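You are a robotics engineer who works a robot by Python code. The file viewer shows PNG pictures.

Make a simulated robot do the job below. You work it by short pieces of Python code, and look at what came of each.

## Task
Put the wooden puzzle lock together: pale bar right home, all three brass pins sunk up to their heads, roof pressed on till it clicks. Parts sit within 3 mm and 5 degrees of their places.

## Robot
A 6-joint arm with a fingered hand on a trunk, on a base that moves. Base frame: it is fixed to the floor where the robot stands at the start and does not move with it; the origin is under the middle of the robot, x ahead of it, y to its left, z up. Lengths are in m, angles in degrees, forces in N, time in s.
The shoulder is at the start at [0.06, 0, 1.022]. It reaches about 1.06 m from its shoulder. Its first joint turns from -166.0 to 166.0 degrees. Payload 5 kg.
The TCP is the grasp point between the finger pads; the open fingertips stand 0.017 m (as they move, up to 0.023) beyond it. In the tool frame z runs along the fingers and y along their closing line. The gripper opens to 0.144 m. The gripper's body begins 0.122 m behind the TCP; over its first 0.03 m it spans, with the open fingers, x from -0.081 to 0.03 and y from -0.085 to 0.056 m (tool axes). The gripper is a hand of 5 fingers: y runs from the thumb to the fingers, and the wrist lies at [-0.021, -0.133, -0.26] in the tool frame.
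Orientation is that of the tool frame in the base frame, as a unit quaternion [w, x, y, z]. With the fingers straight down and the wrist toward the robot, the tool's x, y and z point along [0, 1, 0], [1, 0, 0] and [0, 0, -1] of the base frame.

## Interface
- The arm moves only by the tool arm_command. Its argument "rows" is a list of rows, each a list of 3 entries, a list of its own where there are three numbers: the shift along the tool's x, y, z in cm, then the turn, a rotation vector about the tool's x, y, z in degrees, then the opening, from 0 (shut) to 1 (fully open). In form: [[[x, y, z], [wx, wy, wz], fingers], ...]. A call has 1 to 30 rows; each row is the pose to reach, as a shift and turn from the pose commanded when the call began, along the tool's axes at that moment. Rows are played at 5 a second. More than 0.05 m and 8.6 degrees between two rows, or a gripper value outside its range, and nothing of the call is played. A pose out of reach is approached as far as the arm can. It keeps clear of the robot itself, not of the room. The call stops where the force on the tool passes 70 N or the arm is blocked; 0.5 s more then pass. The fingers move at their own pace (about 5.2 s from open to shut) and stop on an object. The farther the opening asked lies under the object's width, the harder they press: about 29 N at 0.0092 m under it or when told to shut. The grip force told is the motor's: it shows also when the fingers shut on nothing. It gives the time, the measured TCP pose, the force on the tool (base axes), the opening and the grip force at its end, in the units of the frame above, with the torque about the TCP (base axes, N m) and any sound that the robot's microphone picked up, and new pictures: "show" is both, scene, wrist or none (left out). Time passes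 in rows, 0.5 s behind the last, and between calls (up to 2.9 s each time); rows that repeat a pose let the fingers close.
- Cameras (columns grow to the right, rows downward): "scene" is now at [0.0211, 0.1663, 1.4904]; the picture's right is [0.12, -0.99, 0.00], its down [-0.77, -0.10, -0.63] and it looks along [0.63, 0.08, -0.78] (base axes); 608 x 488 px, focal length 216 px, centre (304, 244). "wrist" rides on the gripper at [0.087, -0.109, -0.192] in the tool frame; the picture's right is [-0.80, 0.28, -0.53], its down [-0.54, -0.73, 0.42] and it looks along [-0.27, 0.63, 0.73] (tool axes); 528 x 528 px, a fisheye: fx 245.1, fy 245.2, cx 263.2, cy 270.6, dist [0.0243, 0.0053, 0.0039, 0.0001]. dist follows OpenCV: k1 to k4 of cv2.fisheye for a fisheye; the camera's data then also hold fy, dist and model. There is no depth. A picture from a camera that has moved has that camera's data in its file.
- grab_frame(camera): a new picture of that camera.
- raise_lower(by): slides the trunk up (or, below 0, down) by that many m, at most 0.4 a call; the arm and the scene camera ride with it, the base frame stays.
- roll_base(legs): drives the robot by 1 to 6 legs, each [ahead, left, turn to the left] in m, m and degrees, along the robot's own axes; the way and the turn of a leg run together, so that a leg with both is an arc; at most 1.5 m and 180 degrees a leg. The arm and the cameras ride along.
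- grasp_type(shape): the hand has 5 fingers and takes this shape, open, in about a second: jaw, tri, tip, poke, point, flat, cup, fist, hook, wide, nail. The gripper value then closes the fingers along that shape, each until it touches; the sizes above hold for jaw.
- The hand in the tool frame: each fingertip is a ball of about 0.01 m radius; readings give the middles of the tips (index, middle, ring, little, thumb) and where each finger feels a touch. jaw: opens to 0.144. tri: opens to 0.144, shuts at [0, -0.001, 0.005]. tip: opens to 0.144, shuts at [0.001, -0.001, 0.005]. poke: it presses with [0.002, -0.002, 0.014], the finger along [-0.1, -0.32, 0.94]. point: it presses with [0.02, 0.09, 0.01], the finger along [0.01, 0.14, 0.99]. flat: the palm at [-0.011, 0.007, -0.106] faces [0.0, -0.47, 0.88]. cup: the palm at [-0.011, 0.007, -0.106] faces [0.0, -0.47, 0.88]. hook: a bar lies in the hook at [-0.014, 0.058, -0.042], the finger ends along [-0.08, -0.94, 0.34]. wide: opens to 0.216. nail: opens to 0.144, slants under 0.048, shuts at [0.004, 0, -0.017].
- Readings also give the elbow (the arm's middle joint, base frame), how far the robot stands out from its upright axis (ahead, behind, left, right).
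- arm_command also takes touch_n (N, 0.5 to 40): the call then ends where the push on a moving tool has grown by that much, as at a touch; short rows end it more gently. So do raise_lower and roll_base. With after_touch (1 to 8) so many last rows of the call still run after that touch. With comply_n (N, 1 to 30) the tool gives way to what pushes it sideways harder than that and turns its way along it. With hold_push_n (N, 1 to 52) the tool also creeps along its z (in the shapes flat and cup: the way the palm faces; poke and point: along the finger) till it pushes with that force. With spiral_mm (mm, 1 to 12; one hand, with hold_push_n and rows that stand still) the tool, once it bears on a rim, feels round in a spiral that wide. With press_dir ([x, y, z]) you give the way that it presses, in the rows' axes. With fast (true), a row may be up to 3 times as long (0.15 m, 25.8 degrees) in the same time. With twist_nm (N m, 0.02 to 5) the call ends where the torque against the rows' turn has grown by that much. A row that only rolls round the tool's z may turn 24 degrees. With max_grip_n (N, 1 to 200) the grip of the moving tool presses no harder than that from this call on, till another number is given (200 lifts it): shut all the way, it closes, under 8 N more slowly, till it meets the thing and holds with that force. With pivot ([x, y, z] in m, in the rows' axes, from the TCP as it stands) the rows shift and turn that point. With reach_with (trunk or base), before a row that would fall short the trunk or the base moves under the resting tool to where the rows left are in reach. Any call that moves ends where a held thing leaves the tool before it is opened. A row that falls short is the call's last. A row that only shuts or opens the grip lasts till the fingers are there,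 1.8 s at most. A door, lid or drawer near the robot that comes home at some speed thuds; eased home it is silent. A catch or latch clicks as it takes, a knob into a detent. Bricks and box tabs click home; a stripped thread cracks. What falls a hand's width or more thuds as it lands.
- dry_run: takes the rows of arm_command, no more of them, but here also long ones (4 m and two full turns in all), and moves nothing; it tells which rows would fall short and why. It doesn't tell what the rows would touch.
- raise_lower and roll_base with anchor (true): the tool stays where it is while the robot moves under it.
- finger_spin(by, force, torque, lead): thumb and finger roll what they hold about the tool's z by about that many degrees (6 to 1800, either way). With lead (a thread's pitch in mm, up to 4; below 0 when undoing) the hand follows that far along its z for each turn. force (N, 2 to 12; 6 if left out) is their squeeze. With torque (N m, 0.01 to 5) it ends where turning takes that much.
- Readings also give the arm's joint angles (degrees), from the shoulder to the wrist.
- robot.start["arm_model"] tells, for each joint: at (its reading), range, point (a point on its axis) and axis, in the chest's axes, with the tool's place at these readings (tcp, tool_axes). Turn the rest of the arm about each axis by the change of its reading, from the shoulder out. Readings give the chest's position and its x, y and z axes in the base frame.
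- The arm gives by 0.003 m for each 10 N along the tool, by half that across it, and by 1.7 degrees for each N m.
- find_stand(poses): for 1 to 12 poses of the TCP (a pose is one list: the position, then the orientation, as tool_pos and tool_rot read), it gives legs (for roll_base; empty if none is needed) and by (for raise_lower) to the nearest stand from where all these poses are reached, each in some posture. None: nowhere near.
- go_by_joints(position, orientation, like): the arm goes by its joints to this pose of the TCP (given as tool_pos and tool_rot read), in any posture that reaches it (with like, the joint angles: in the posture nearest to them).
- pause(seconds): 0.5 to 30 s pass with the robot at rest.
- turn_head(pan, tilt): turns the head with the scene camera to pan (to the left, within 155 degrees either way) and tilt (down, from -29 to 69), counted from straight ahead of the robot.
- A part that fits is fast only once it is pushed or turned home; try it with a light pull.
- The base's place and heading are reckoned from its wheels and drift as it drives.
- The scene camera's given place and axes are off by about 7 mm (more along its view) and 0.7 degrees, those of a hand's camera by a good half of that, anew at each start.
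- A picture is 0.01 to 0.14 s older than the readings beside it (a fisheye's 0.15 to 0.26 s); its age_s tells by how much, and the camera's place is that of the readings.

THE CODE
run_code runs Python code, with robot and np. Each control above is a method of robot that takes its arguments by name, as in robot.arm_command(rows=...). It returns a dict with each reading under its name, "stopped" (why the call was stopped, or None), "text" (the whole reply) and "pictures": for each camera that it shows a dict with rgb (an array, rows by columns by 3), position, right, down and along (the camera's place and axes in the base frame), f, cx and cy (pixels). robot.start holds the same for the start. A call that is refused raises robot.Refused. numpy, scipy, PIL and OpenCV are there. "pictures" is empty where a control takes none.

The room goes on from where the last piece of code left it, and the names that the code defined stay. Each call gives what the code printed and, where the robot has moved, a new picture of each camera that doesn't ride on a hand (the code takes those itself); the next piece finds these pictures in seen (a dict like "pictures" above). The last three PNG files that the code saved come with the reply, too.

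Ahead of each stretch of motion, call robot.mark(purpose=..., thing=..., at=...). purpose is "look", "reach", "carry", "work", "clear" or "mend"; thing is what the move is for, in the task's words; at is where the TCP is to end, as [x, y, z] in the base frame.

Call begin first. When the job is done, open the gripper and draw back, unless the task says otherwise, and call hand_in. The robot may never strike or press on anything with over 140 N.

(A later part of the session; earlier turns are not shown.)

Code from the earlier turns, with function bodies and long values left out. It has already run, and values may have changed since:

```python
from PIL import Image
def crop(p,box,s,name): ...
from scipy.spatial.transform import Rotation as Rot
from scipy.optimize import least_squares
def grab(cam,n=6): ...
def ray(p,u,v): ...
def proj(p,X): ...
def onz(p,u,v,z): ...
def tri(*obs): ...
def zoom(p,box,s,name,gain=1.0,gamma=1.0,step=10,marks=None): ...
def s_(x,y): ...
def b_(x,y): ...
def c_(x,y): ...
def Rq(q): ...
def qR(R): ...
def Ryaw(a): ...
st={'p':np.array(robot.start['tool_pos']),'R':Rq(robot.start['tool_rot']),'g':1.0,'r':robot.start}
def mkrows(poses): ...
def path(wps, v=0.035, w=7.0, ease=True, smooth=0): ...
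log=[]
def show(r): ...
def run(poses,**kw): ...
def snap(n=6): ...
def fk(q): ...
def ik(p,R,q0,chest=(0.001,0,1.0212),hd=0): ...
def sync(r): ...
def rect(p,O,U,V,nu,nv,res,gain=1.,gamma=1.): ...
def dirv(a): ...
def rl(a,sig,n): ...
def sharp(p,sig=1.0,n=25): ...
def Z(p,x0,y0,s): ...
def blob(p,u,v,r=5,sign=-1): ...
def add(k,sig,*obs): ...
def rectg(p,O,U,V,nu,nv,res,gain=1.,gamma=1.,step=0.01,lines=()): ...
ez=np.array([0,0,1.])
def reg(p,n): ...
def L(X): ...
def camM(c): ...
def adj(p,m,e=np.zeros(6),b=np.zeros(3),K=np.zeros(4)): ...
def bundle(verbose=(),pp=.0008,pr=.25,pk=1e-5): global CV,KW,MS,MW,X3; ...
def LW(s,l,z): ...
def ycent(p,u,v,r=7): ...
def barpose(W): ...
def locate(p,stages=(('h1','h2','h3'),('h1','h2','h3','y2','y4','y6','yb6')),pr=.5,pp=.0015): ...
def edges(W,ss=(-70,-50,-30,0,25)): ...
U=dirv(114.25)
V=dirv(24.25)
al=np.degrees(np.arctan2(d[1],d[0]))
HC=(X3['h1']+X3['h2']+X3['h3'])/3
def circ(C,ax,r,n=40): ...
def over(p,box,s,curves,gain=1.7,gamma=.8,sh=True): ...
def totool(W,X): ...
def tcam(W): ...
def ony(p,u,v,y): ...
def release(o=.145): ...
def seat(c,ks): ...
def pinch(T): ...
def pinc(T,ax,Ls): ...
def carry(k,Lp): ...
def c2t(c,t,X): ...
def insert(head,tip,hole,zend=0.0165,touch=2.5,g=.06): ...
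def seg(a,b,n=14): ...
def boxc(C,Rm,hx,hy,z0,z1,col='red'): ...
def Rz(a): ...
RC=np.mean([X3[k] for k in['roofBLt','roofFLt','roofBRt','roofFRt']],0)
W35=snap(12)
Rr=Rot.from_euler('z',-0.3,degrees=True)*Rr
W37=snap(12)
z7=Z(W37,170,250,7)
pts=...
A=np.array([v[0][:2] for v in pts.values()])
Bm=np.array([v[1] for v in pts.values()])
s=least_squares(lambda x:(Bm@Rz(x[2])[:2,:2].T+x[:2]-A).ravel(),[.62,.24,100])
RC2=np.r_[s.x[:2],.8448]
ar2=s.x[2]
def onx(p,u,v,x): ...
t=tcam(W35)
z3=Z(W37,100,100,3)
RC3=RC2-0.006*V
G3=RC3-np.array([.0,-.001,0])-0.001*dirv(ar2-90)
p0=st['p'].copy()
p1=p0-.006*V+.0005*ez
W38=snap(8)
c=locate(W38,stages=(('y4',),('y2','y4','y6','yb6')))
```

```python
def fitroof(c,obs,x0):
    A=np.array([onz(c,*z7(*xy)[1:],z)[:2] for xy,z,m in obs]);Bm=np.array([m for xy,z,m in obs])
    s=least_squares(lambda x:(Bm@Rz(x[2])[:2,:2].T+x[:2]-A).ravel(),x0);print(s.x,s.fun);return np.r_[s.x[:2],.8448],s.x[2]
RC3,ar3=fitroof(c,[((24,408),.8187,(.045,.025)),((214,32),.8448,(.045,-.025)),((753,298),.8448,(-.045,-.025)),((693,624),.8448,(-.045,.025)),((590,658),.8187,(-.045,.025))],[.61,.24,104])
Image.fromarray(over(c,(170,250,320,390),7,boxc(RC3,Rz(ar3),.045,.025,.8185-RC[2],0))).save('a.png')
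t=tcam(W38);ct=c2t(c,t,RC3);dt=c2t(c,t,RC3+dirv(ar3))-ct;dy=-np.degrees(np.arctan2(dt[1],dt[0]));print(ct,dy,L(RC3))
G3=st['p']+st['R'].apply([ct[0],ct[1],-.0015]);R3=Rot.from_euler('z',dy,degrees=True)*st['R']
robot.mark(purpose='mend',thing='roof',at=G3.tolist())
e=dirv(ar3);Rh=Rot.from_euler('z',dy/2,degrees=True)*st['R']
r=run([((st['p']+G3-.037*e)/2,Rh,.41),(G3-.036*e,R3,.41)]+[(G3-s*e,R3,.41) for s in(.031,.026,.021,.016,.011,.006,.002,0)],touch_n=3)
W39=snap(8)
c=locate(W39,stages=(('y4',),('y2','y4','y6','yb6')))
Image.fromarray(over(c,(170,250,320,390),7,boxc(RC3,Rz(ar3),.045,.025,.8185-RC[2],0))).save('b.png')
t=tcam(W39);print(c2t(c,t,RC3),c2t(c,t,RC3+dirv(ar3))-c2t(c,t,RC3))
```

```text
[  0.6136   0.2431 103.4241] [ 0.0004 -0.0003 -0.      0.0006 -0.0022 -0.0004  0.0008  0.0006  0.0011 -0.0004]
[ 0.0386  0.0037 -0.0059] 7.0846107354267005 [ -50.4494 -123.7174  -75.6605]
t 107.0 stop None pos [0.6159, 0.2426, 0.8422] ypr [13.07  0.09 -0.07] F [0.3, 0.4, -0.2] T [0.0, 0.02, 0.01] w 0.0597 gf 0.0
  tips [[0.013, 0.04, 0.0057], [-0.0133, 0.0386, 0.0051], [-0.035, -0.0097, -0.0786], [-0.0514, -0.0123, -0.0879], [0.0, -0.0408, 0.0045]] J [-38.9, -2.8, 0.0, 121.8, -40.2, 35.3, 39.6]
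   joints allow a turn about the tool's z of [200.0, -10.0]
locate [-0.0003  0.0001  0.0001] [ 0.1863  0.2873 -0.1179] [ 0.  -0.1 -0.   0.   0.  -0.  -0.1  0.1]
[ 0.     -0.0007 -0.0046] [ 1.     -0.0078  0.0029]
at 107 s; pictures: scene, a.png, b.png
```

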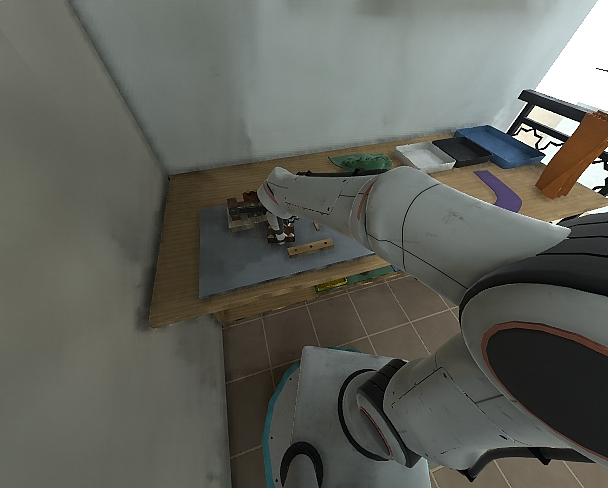

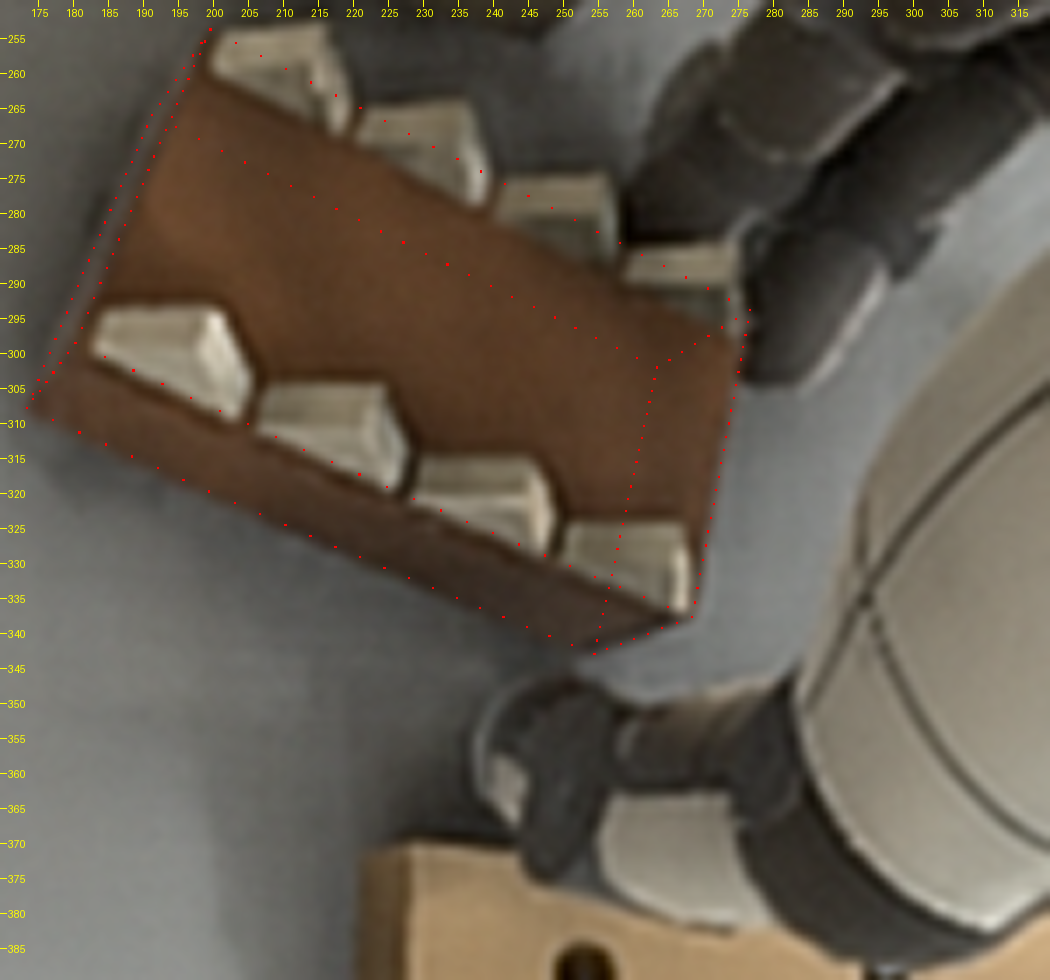

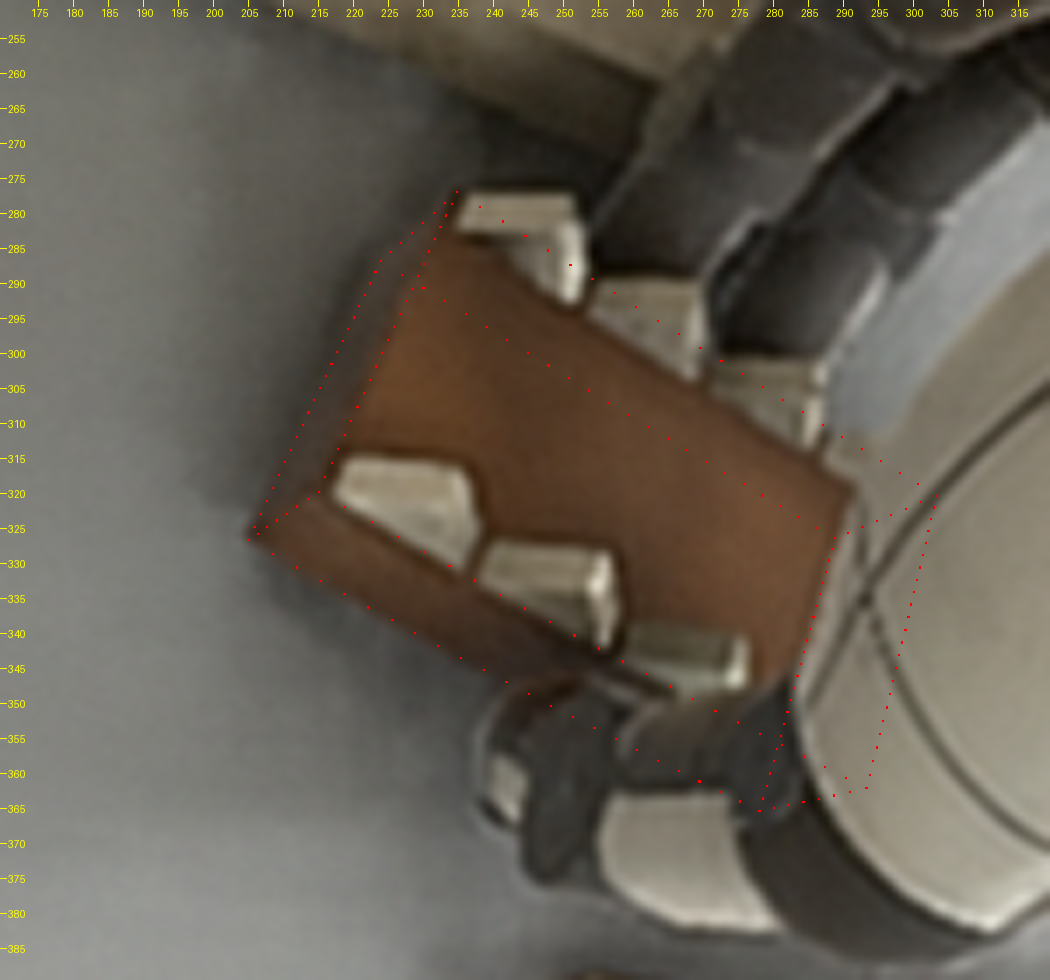

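```python
G3=G3-.001*ez
robot.mark(purpose='reach',thing='roof',at=G3.tolist())
r=run([(G3,R3,.29)]*2,max_grip_n=7)
W40=snap(12)
c=locate(W40,stages=(('y4',),('y2','y4','y6','yb6')))
Image.fromarray(over(c,(170,250,320,390),7,boxc(RC3,Rz(ar3),.045,.025,.8185-RC[2],0))).save('b.png')
t=tcam(W40);print(c2t(c,t,RC3),c2t(c,t,RC3+dirv(ar3))-c2t(c,t,RC3))
```

```text
t 107.9 stop None pos [0.616, 0.2423, 0.8418] ypr [13.07  0.    0.  ] F [-0.9, 0.3, 0.5] T [-0.01, 0.01, -0.02] w 0.0484 gf 6.7
  tips [[0.0123, 0.0331, 0.0063], [-0.0132, 0.0329, 0.0048], [-0.035, -0.0097, -0.0786], [-0.0514, -0.0123, -0.0879], [0.0003, -0.036, 0.0032]] J [-38.8, -2.8, 0.0, 121.9, -40.2, 35.2, 39.6]
   touch [[0.0122, 0.0237, 0.0067], None, None, None, [-0.0006, -0.026, 0.0043]]
   joints allow a turn about the tool's z of [200.0, -10.0]
locate [-0.0003  0.0004  0.0003] [ 0.2341  0.3008 -0.0323] [ 0.1 -0.1 -0.1  0.1  0.  -0.1 -0.1  0.2]
[-0.0004 -0.001  -0.0049] [ 1.     -0.0065  0.0041]
at 108 s; pictures: scene, b.png
```

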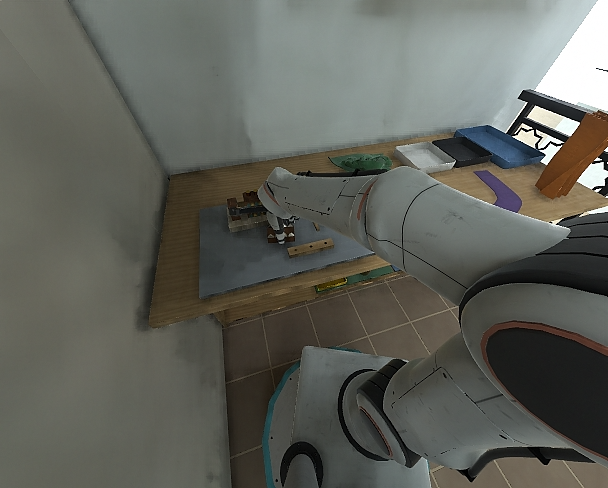

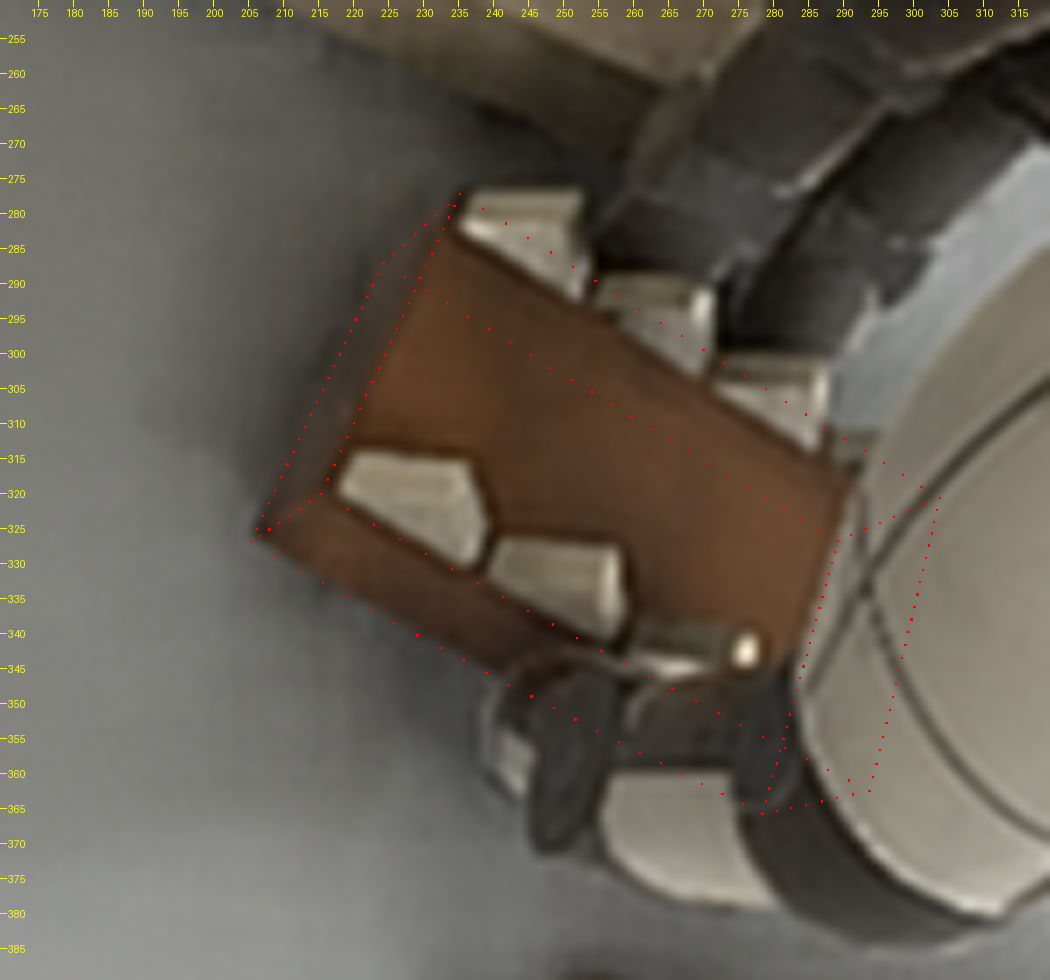

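```python
robot.mark(purpose='carry',thing='roof',at=(G3+.006*ez).tolist())
r=run([(G3+h*ez,R3,.29) for h in (0,.001,.003,.006)])
W41=snap(12);t=tcam(W41)
Rflip=np.diag([1,-1,-1.])
Ct=np.array([-.0004,-.0004,-.0049])
def roofc(C,a=0): return boxc(C,Rz(a)@Rflip,.045,.025,-.0262,0)
Image.fromarray(over(t,(170,250,320,390),7,roofc(Ct))).save('b.png')
```

```text
t 109.1 stop None pos [0.6157, 0.2411, 0.8449] ypr [13.07 -0.07 -0.09] F [0.0, -0.3, -1.2] T [0.0, 0.01, 0.0] w 0.0462 gf 7.0
  tips [[0.0135, 0.032, 0.0042], [-0.0124, 0.0331, 0.0046], [-0.0364, -0.0079, -0.0914], [-0.052, -0.0071, -0.1001], [-0.0008, -0.0356, 0.0042]] J [-38.8, -3.2, 0.0, 121.6, -39.8, 35.9, 38.7]
   touch [[0.0131, 0.0237, 0.0051], [-0.0115, 0.0245, 0.0052], None, None, [0.0003, -0.026, 0.0043]]
   joints allow a turn about the tool's z of [200.0, -10.0]
at 109 s; pictures: scene, b.png
```

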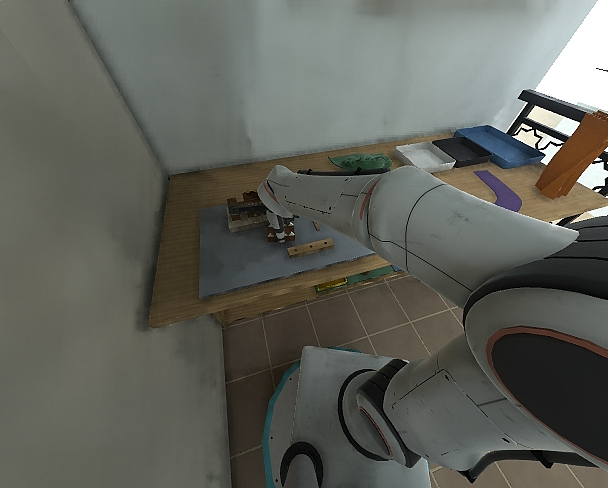

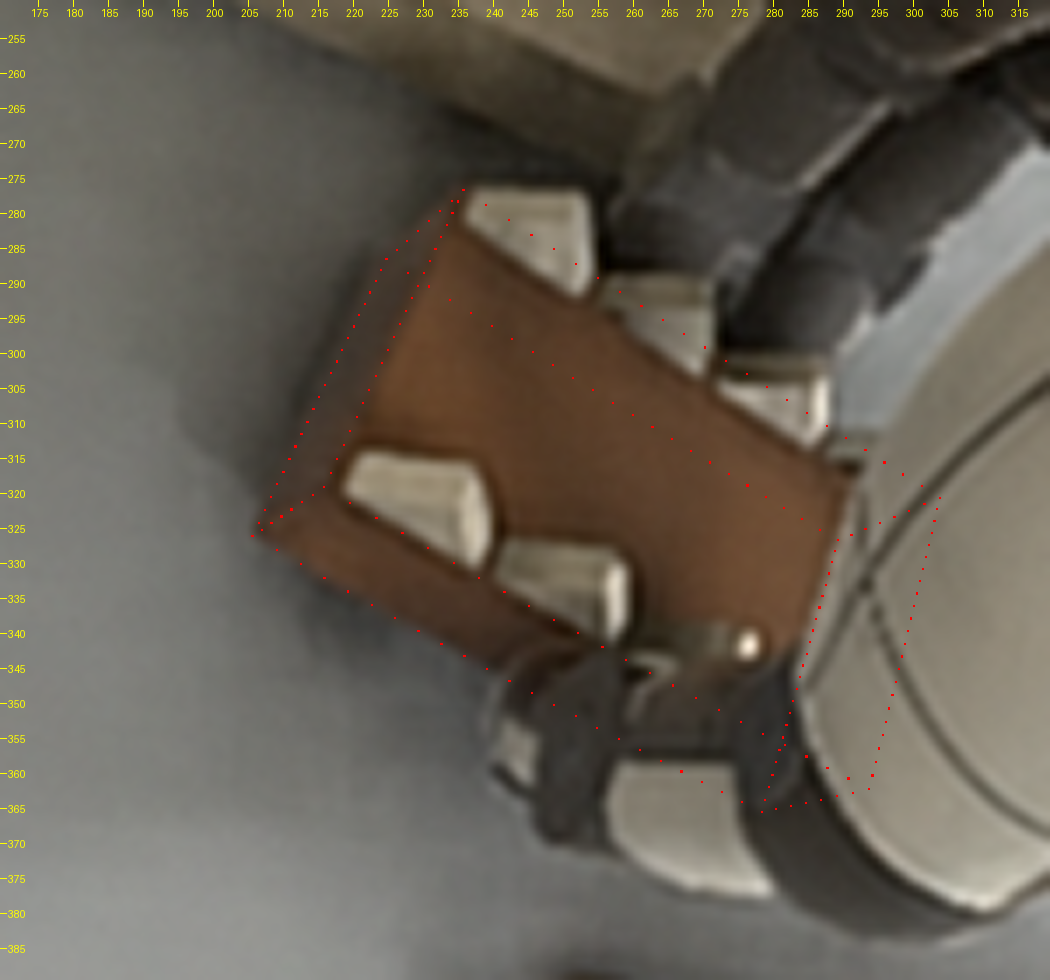

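```python
R4=Ryaw(24.5)
PH=HC-np.array([.0015,-.002,0])+0.001*V+.0005*U;PH[2]=0.961
robot.mark(purpose='carry',thing='roof',at=PH.tolist())
p0=st['p'].copy();a=p0.copy();a[2]=0.92;b=p0+(PH-p0)*.35;b[2]=0.975;cc=p0+(PH-p0)*.92;cc[2]=0.975
r=run(path([(a,R3,.29),(b,Ryaw(18),.29),(cc,R4,.29),(PH,R4,.29)],v=0.02,smooth=1.2))
W42=snap(16);t=tcam(W42)
c=locate(W42,stages=(('y2',),('y2','y4','yb6')))
Hc=c2t(c,t,HC);dt=c2t(c,t,HC+dirv(al))-Hc;print(Hc,dt,np.degrees(np.arctan2(dt[1],dt[0])))
lockc=[(np.array([c2t(c,t,X) for X in boxc(HC,Rz(al),.045,.025,-.075,-.005)[0][0]]),'cyan')]
Image.fromarray(over(t,(170,250,320,390),7,roofc(Ct)+lockc,gain=2)).save('b.png')
Image.fromarray(over(t,(170,250,320,390),7,[],gain=2)).save('a.png')
```

```text
t 112.6 stop None pos [0.7066, 0.3407, 0.9629] ypr [24.24 -0.1   0.06] F [-0.8, 0.3, -1.5] T [-0.02, -0.04, -0.02] w 0.0458 gf 6.4
  tips [[0.0135, 0.032, 0.0042], [-0.0122, 0.0315, 0.0058], [-0.0358, -0.0067, -0.0932], [-0.0534, -0.0067, -0.1], [-0.0008, -0.0356, 0.0042]] J [-38.2, 12.4, 0.0, 86.5, -25.7, 52.8, 5.5]
   touch [[0.0128, 0.0245, 0.0065], [-0.0122, 0.0244, 0.0048], None, None, [0.0, -0.0258, 0.0044]]
   joints allow a turn about the tool's z of [90.0, -100.0]
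locate [-0.0006  0.0005  0.    ] [0.0189 0.2453 0.016 ] [-0.1 -0.1  0.   0.   0.1  0.1]
[-0.0014 -0.0001  0.0425] [1.     0.0016 0.0011] 0.09439169670369565
at 113 s; pictures: scene, b.png, a.png
```

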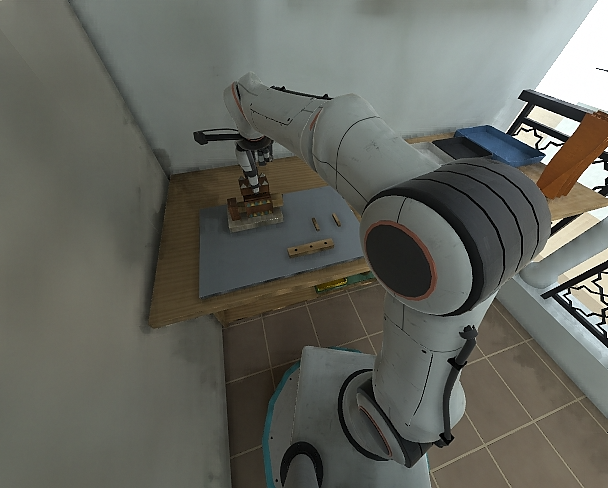

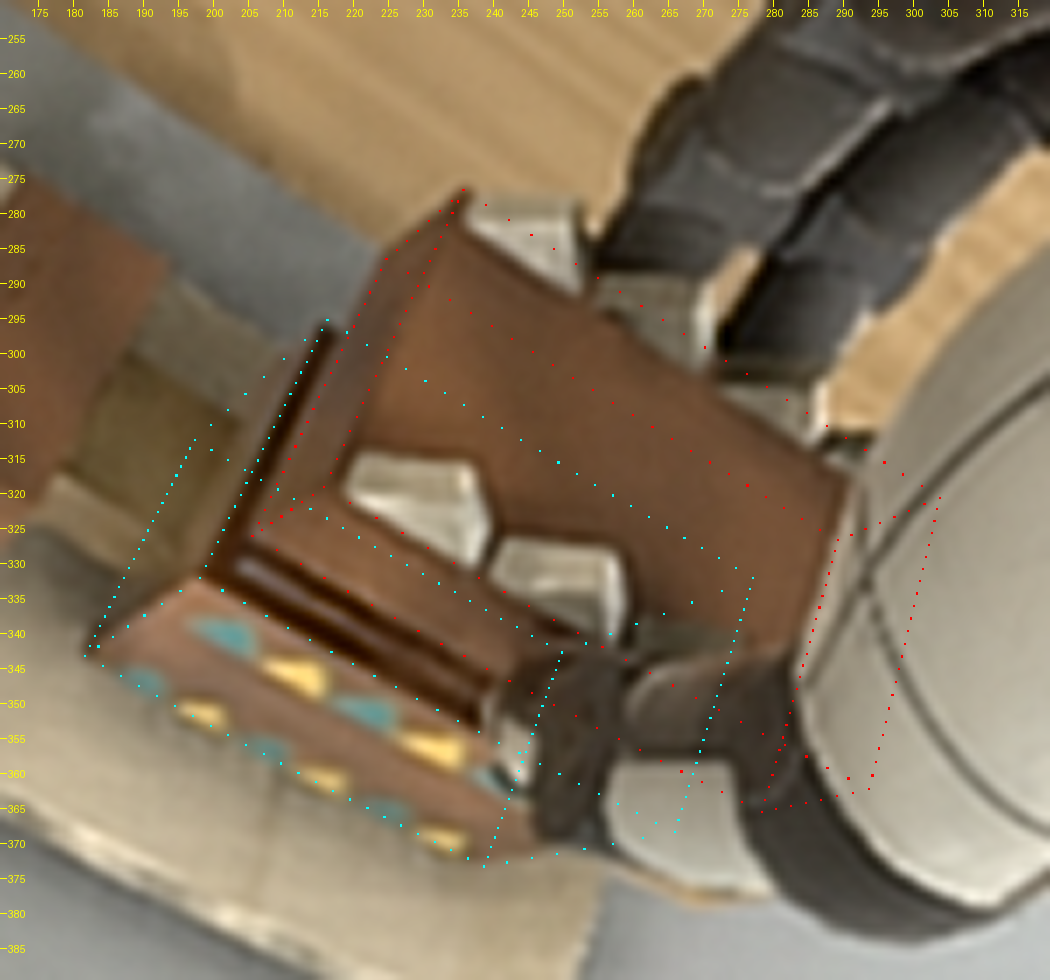

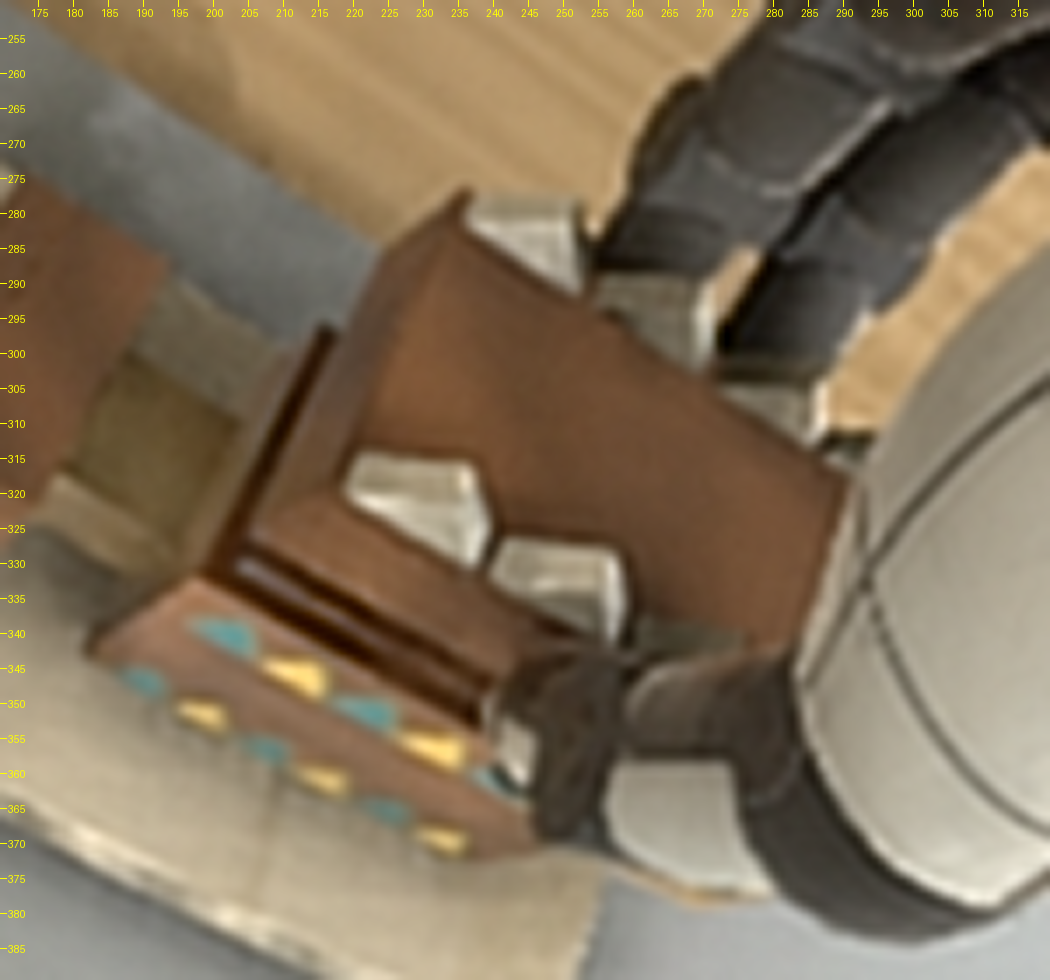

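```python
P5=st['p']+st['R'].apply([-.0009,.0004,.019])
robot.mark(purpose='carry',thing='roof',at=P5.tolist())
r=run([(P5+h*ez,R4,.29) for h in (.016,.011,.006,.002,0)],touch_n=3)
W43=snap(16);t=tcam(W43)
def rooflook(W,name='b.png'):
    t=tcam(W);c=locate(W,stages=(('y2',),('y2','y4','yb6')))
    Hc=c2t(c,t,HC);dt=c2t(c,t,HC+dirv(al))-Hc;print(Hc,dt,np.degrees(np.arctan2(dt[1],dt[0])))
    lockc=[(np.array([c2t(c,t,X) for X in boxc(HC,Rz(al),.045,.025,-.075,-.005)[0][0]]),'cyan')]
    Image.fromarray(np.hstack([over(t,(185,268,260,365),8,[],gain=2.2),over(t,(185,268,260,365),8,roofc(Ct)+lockc,gain=2.2)])).save(name)
    return Hc
Hc=rooflook(W43)
```

```text
t 114.0 stop None pos [0.7081, 0.3403, 0.9427] ypr [24.24 -0.19  0.12] F [1.5, 0.7, 0.7] T [-0.04, 0.04, 0.04] w 0.0458 gf 6.9
  tips [[0.0135, 0.032, 0.0042], [-0.0122, 0.0315, 0.0058], [-0.0358, -0.0067, -0.0932], [-0.0534, -0.0067, -0.1], [-0.0008, -0.0356, 0.0042]] J [-38.1, 12.7, 0.0, 88.9, -25.3, 49.5, 7.2]
   touch [[0.0127, 0.0241, 0.0052], [-0.0114, 0.0245, 0.0061], None, None, [-0.0008, -0.026, 0.0036]]
   joints allow a turn about the tool's z of [90.0, -100.0]
locate [-0.0005 -0.0002  0.0002] [ 0.204   0.1618 -0.0373] [-0.3 -0.1  2.6  0.4 -0.1 -0.1]
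[-0.0011 -0.0016  0.0223] [ 1.     -0.0016  0.0021] -0.08992846184325998
at 114 s; pictures: scene, b.png
```

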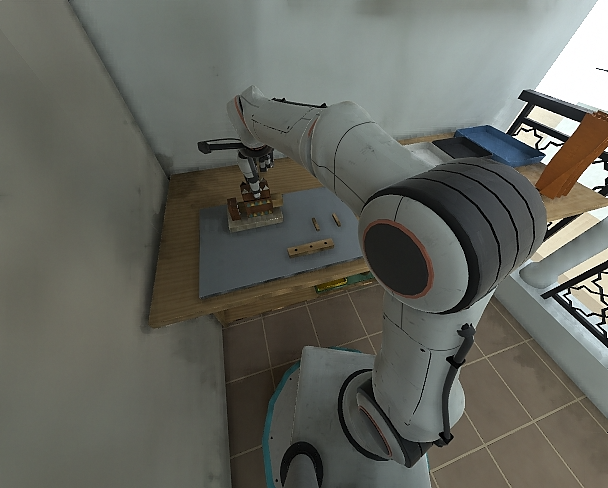

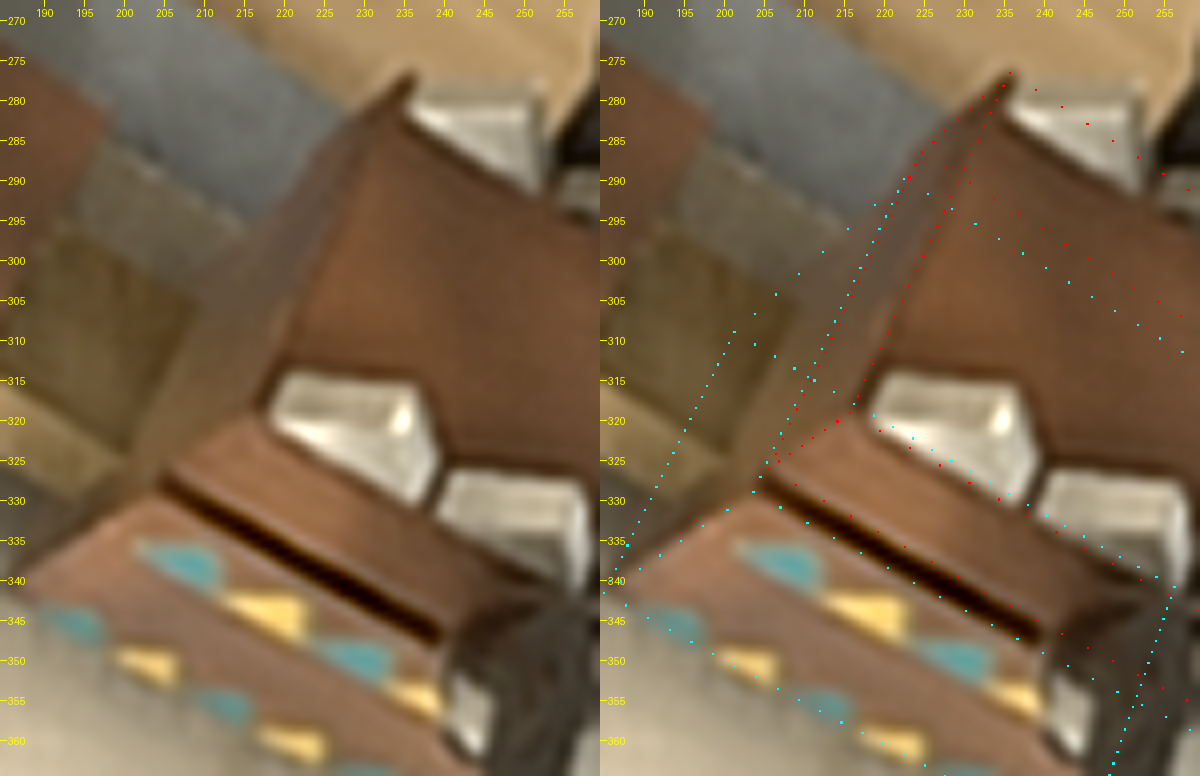

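```python
P6=st['p']+st['R'].apply([-.0003,-.0007,0])
robot.mark(purpose='work',thing='roof',at=(P6-.006*ez).tolist())
r=run([(P6-h*ez,R4,.29) for h in (0,.001,.002,.0035,.005,.0065,.008,.009)],touch_n=7)
print(r['text'])
W44=snap(16)
def rooflook(W,name='b.png'):
    t=tcam(W);c=locate(W,stages=(('y2',),('y2','yb6')))
    Hc=c2t(c,t,HC);dt=c2t(c,t,HC+dirv(al))-Hc;print(Hc,dt,np.degrees(np.arctan2(dt[1],dt[0])))
    lockc=[(np.array([c2t(c,t,X) for X in boxc(HC,Rz(al),.045,.025,-.075,-.005)[0][0]]),'cyan')]
    Image.fromarray(np.hstack([over(t,(185,268,260,365),8,[],gain=2.2),over(t,(185,268,260,365),8,roofc(Ct)+lockc,gain=2.2)])).save(name)
    return Hc
Hc=rooflook(W44)
```

```text
t 115.8 stop None pos [0.7064, 0.3388, 0.9367] ypr [24.24 -0.25  0.03] F [1.9, -1.5, 4.0] T [-0.01, 0.05, -0.02] w 0.0455 gf 7.8
  tips [[0.0132, 0.0316, 0.0057], [-0.0122, 0.0315, 0.0058], [-0.0358, -0.0067, -0.0932], [-0.0534, -0.0067, -0.1], [-0.0008, -0.0356, 0.0042]] J [-38.1, 12.6, 0.0, 90.1, -25.3, 48.2, 8.0]
   touch [[0.0118, 0.0228, 0.0062], [-0.0111, 0.0241, 0.0052], None, None, [0.0006, -0.0258, 0.0037]]
   joints allow a turn about the tool's z of [100.0, -110.0]
   heard snap
t: 115.8
tool_pos: [0.7064, 0.3388, 0.9367]
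tool_rot: [0.001, 0.543, 0.84, 0.002]
contact_force: [1.9, -1.5, 4.0]
torque: [-0.01, 0.05, -0.02]
grip_width: 0.0455
grasp_force: 7.8
shape: tri
fingertips: [[0.0132, 0.0316, 0.0057], [-0.0122, 0.0315, 0.0058], [-0.0358, -0.0067, -0.0932], [-0.0534, -0.0067, -0.1], [-0.0008, -0.0356, 0.0042]]
touch: [[0.0118, 0.0228, 0.0062], [-0.0111, 0.0241, 0.0052], -, -, [0.0006, -0.0258, 0.0037]]
joint angles: [-38.1, 12.6, 0.0, 90.1, -25.3, 48.2, 8.0]
elbow: [0.2699, 0.0117, 1.2481]
joints allow a turn about the tool's z of: [100.0, -110.0]
trunk travel left (down, up): [-0.321, 0.269]
robot x, y, heading: [0.1208, -0.0614, 0.1]
stands out: [0.676, 0.319, 0.454, 0.319]
chest position: [0.119, -0.0594, 0.9118]
chest axes: [[1.0, 0.0, -0.0008], [0.0, 1.0, -0.0011], [0.0008, 0.0011, 1.0]]
head pan, tilt: [7.1, 50.8]
heard: snap
locate [-0.0008  0.002   0.0001] [0.0219 0.0674 0.2572] [-0.3 -0.1  0.3  0.1]
[-0.0006 -0.0004  0.0158] [ 1.      0.0025 -0.0009] 0.1441981607289762
at 116 s; pictures: scene, b.png
```

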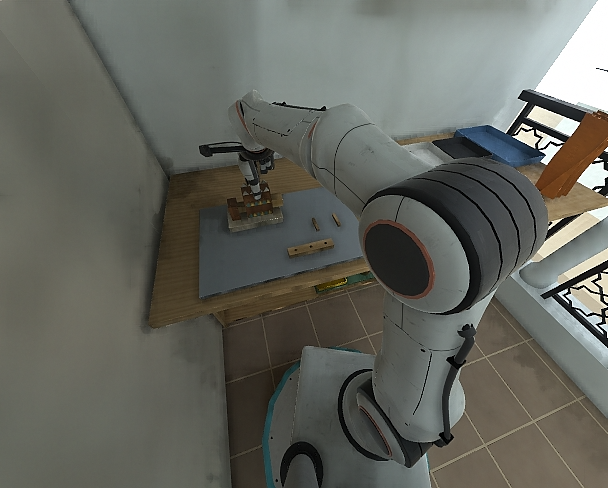

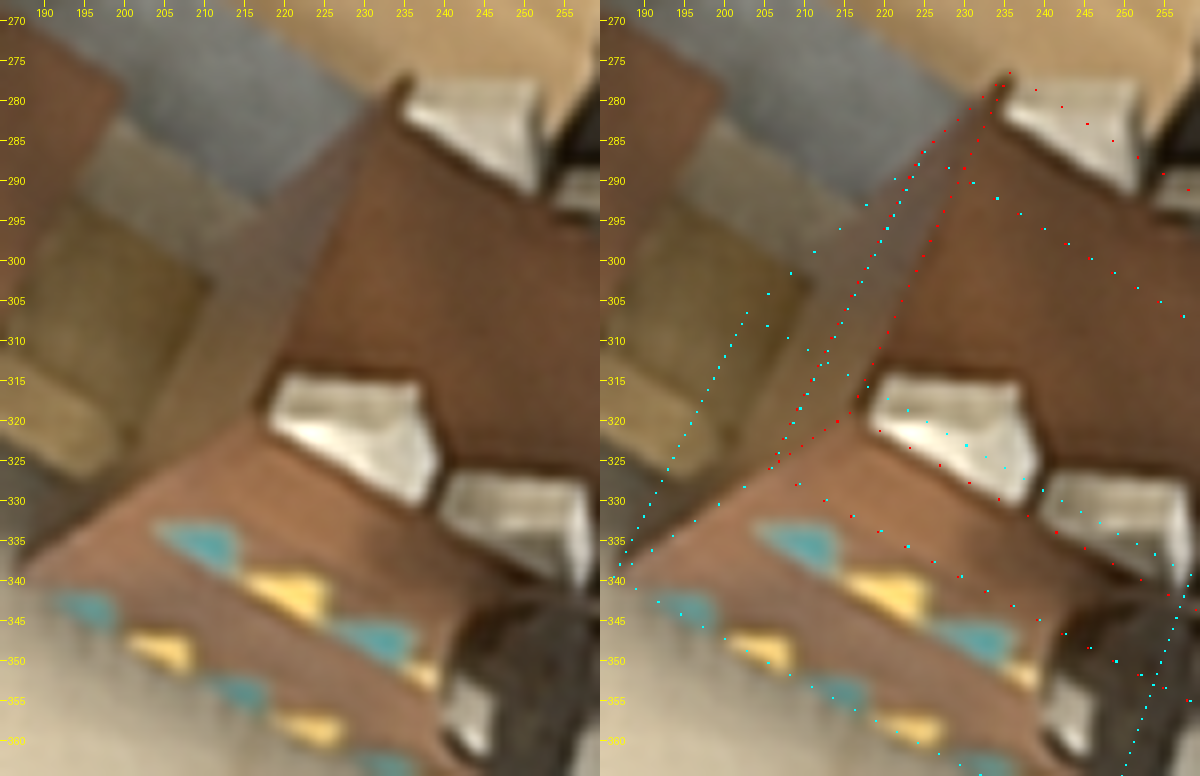

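```python
p0=st['p'].copy()
robot.mark(purpose='work',thing='roof',at=(p0+.0042*ez).tolist())
r=run([(p0+h*ez,R4,.29) for h in (.0015,.003,.0042,.0042,.0042)])
W45=snap(12);Hc=rooflook(W45)
```

```text
t 116.9 stop None pos [0.7065, 0.3391, 0.9372] ypr [24.24 -0.12 -0.19] F [0.4, -2.4, -1.1] T [-0.02, -0.02, -0.01] w 0.0442 gf 6.9
  tips [[0.0117, 0.0321, 0.0059], [-0.0122, 0.0315, 0.0058], [-0.0358, -0.0067, -0.0932], [-0.0534, -0.0067, -0.1], [-0.0008, -0.0356, 0.0042]] J [-38.1, 12.7, 0.0, 89.8, -25.3, 48.7, 7.7]
   mean force [0.85, -2.01, -2.05]
   touch [[0.0126, 0.024, 0.0054], [-0.0118, 0.0238, 0.0054], None, None, [-0.0003, -0.0261, 0.004]]
   joints allow a turn about the tool's z of [90.0, -110.0]
locate [-0.0007  0.0007 -0.0002] [0.0621 0.14   0.2078] [-0.2  0.   0.1 -0. ]
[-0.0011 -0.0003  0.0165] [ 1.      0.0046 -0.0012] 0.2633526136185476
at 117 s; pictures: scene, b.png
```

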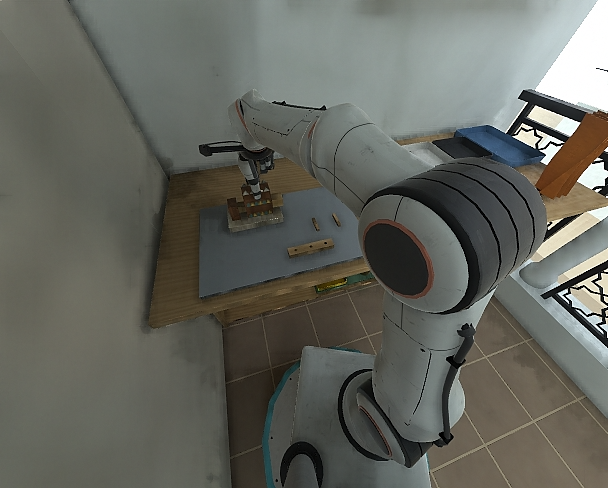

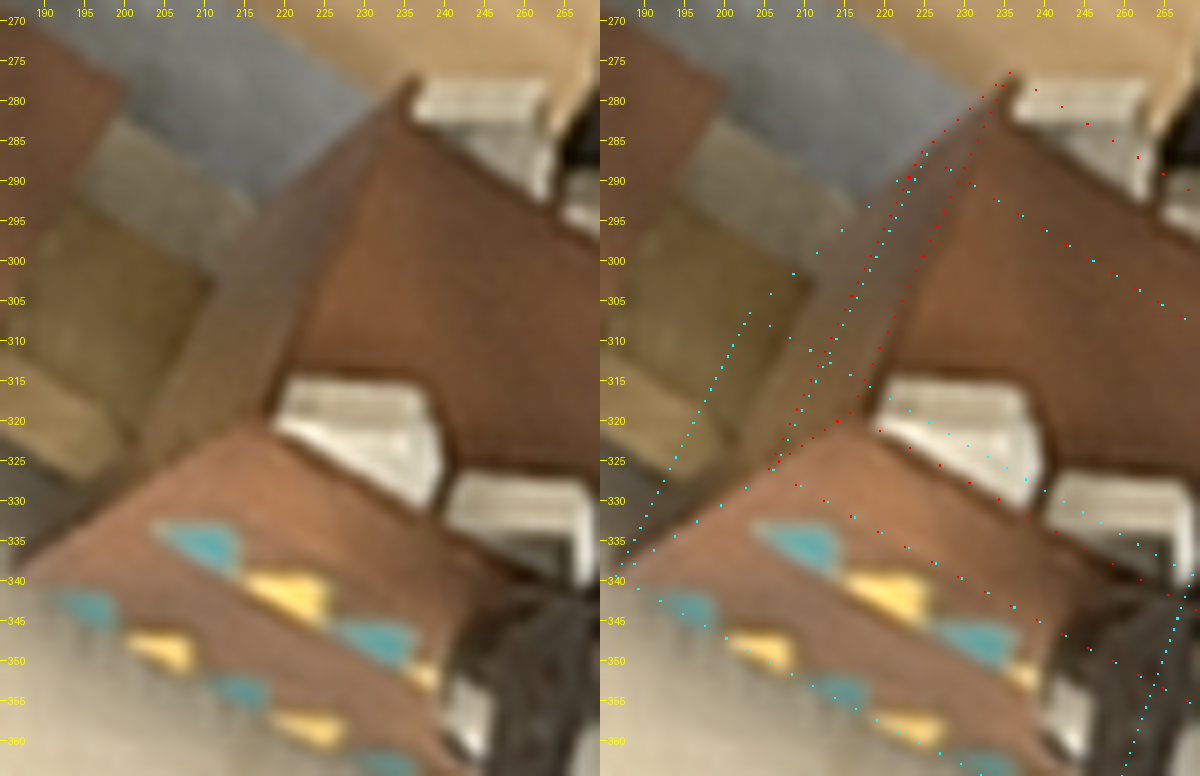

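```python
p0=st['p']-.0015*ez-.001*U
PE=p0+.075*ez-.12*V-.07*U
robot.mark(purpose='clear',thing='roof',at=PE.tolist())
r=run([(p0,R4,.29),(p0,R4,.52),(p0,R4,.52)])
if r['grip_width']>0.066 and 'touch' not in r:
    r=run(path([(p0+.065*ez,R4,.58),(PE,R4,.7)],v=0.025,smooth=.8))
W46=snap(16)
c=locate(W46,stages=(('y4',),('y2','y4','y6','yb6')))
u,v=proj(c,HC-.03*ez).astype(int)
m=boxc(HC,Rz(al),.045,.025,-.005,.0212)+boxc(HC-.065*dirv(al),Rz(al),.02,.019,-.057,-.023,'cyan')
Image.fromarray(np.hstack([over(c,(u-75,v-60,u+75,v+65),4,[],gain=2),over(c,(u-75,v-60,u+75,v+65),4,m,gain=2)])).save('a.png')
Image.fromarray(rectg(c,LW(0,-25,0),-dirv(al),ez,(-0.11,0.11),(-0.09,0.06),0.0002,2,0.8)).save('b.png')
zoom(grab('scene',10),(220,170,380,265),8,'c.png',1.5,0.9)
```

```text
t 118.9 stop None pos [0.7064, 0.339, 0.937] ypr [24.24 -0.22 -0.13] F [0.4, -0.4, 0.0] T [0.04, -0.02, 0.02] w 0.0752 gf 0.0
  tips [[0.0119, 0.0479, 0.0049], [-0.012, 0.0482, 0.0064], [-0.0353, -0.0094, -0.0793], [-0.0507, -0.0124, -0.0868], [-0.0003, -0.0489, 0.0052]] J [-38.0, 12.7, 0.0, 89.9, -25.2, 48.4, 7.7]
   mean force [0.38, 0.35, 0.0]
   joints allow a turn about the tool's z of [90.0, -110.0]
t 121.7 stop None pos [0.6251, 0.2256, 1.0127] ypr [24.24 -0.25  0.03] F [0.6, 0.6, 0.6] T [-0.01, -0.02, -0.01] w 0.1015 gf 0.0
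  tips [[0.0127, 0.0596, 0.0061], [-0.0128, 0.0605, 0.0063], [-0.0353, -0.0094, -0.0793], [-0.0507, -0.0124, -0.0868], [-0.0001, -0.0604, 0.0051]] J [-32.2, -9.5, 0.0, 104.1, -21.5, 56.5, -4.4]
   joints allow a turn about the tool's z of [110.0, -110.0]
locate [-0.0004  0.0001 -0.0002] [0.1031 0.1634 0.1995] [-0.1  0.   0.   0.   0.   0.1  0.  -0.1]
at 122 s; pictures: scene, a.png, b.png, c.png
```

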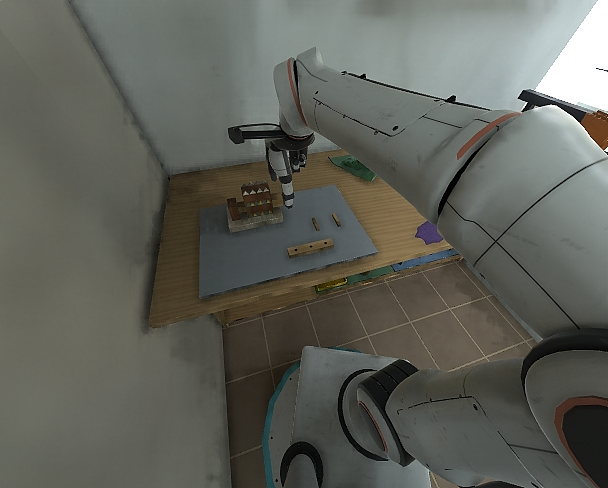

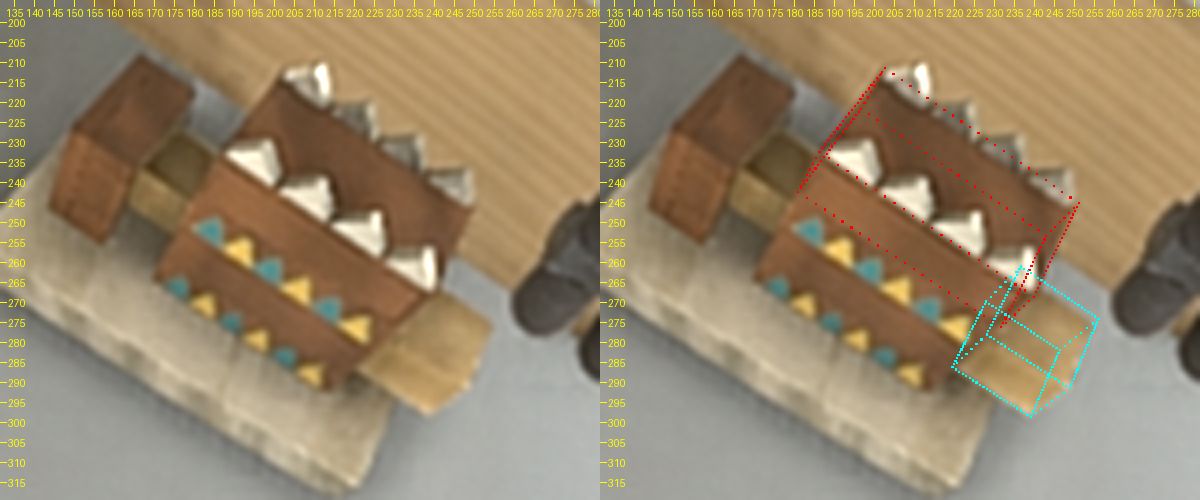

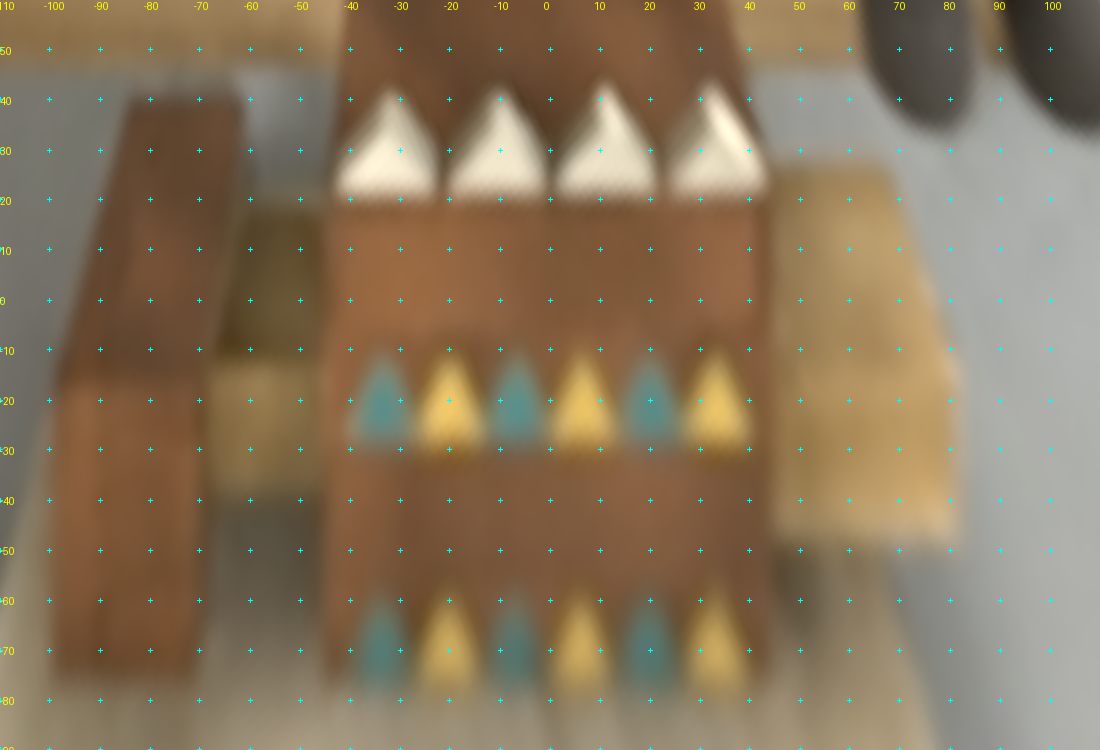

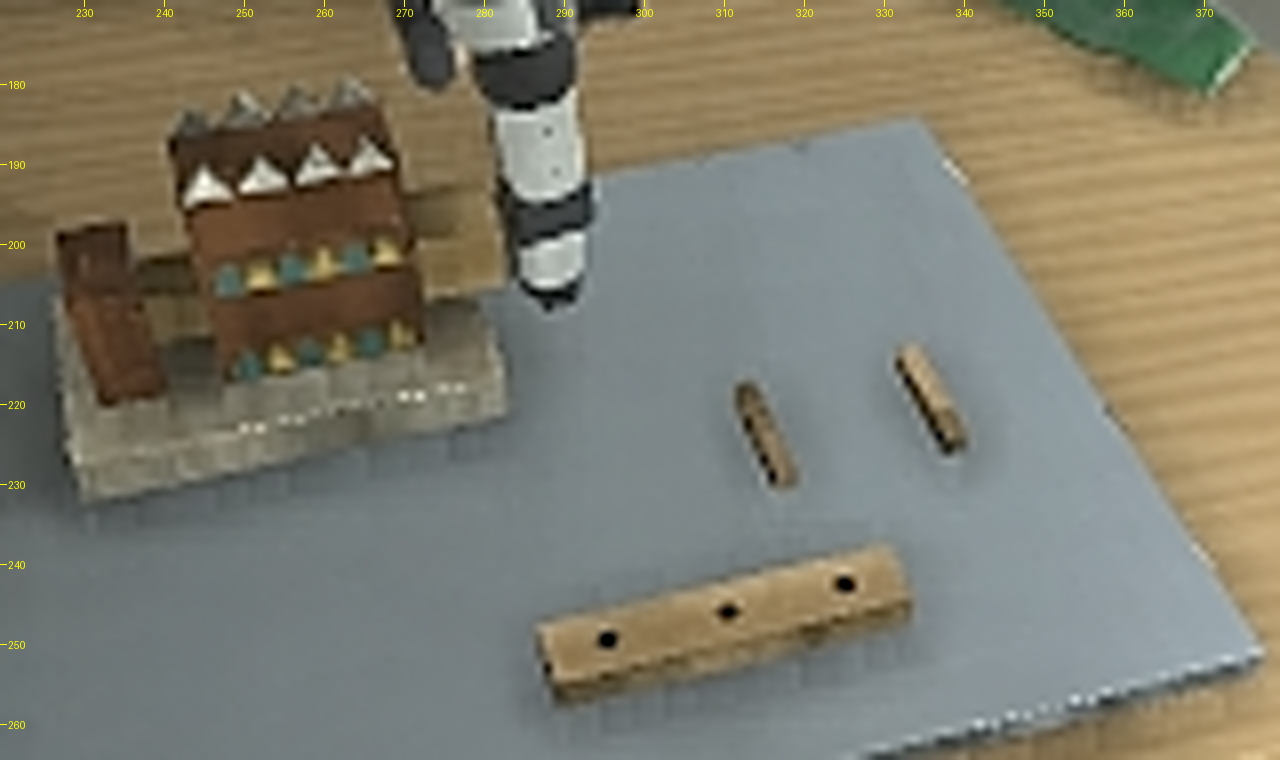

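Request:
hand_in()

```text
Handed in.
```

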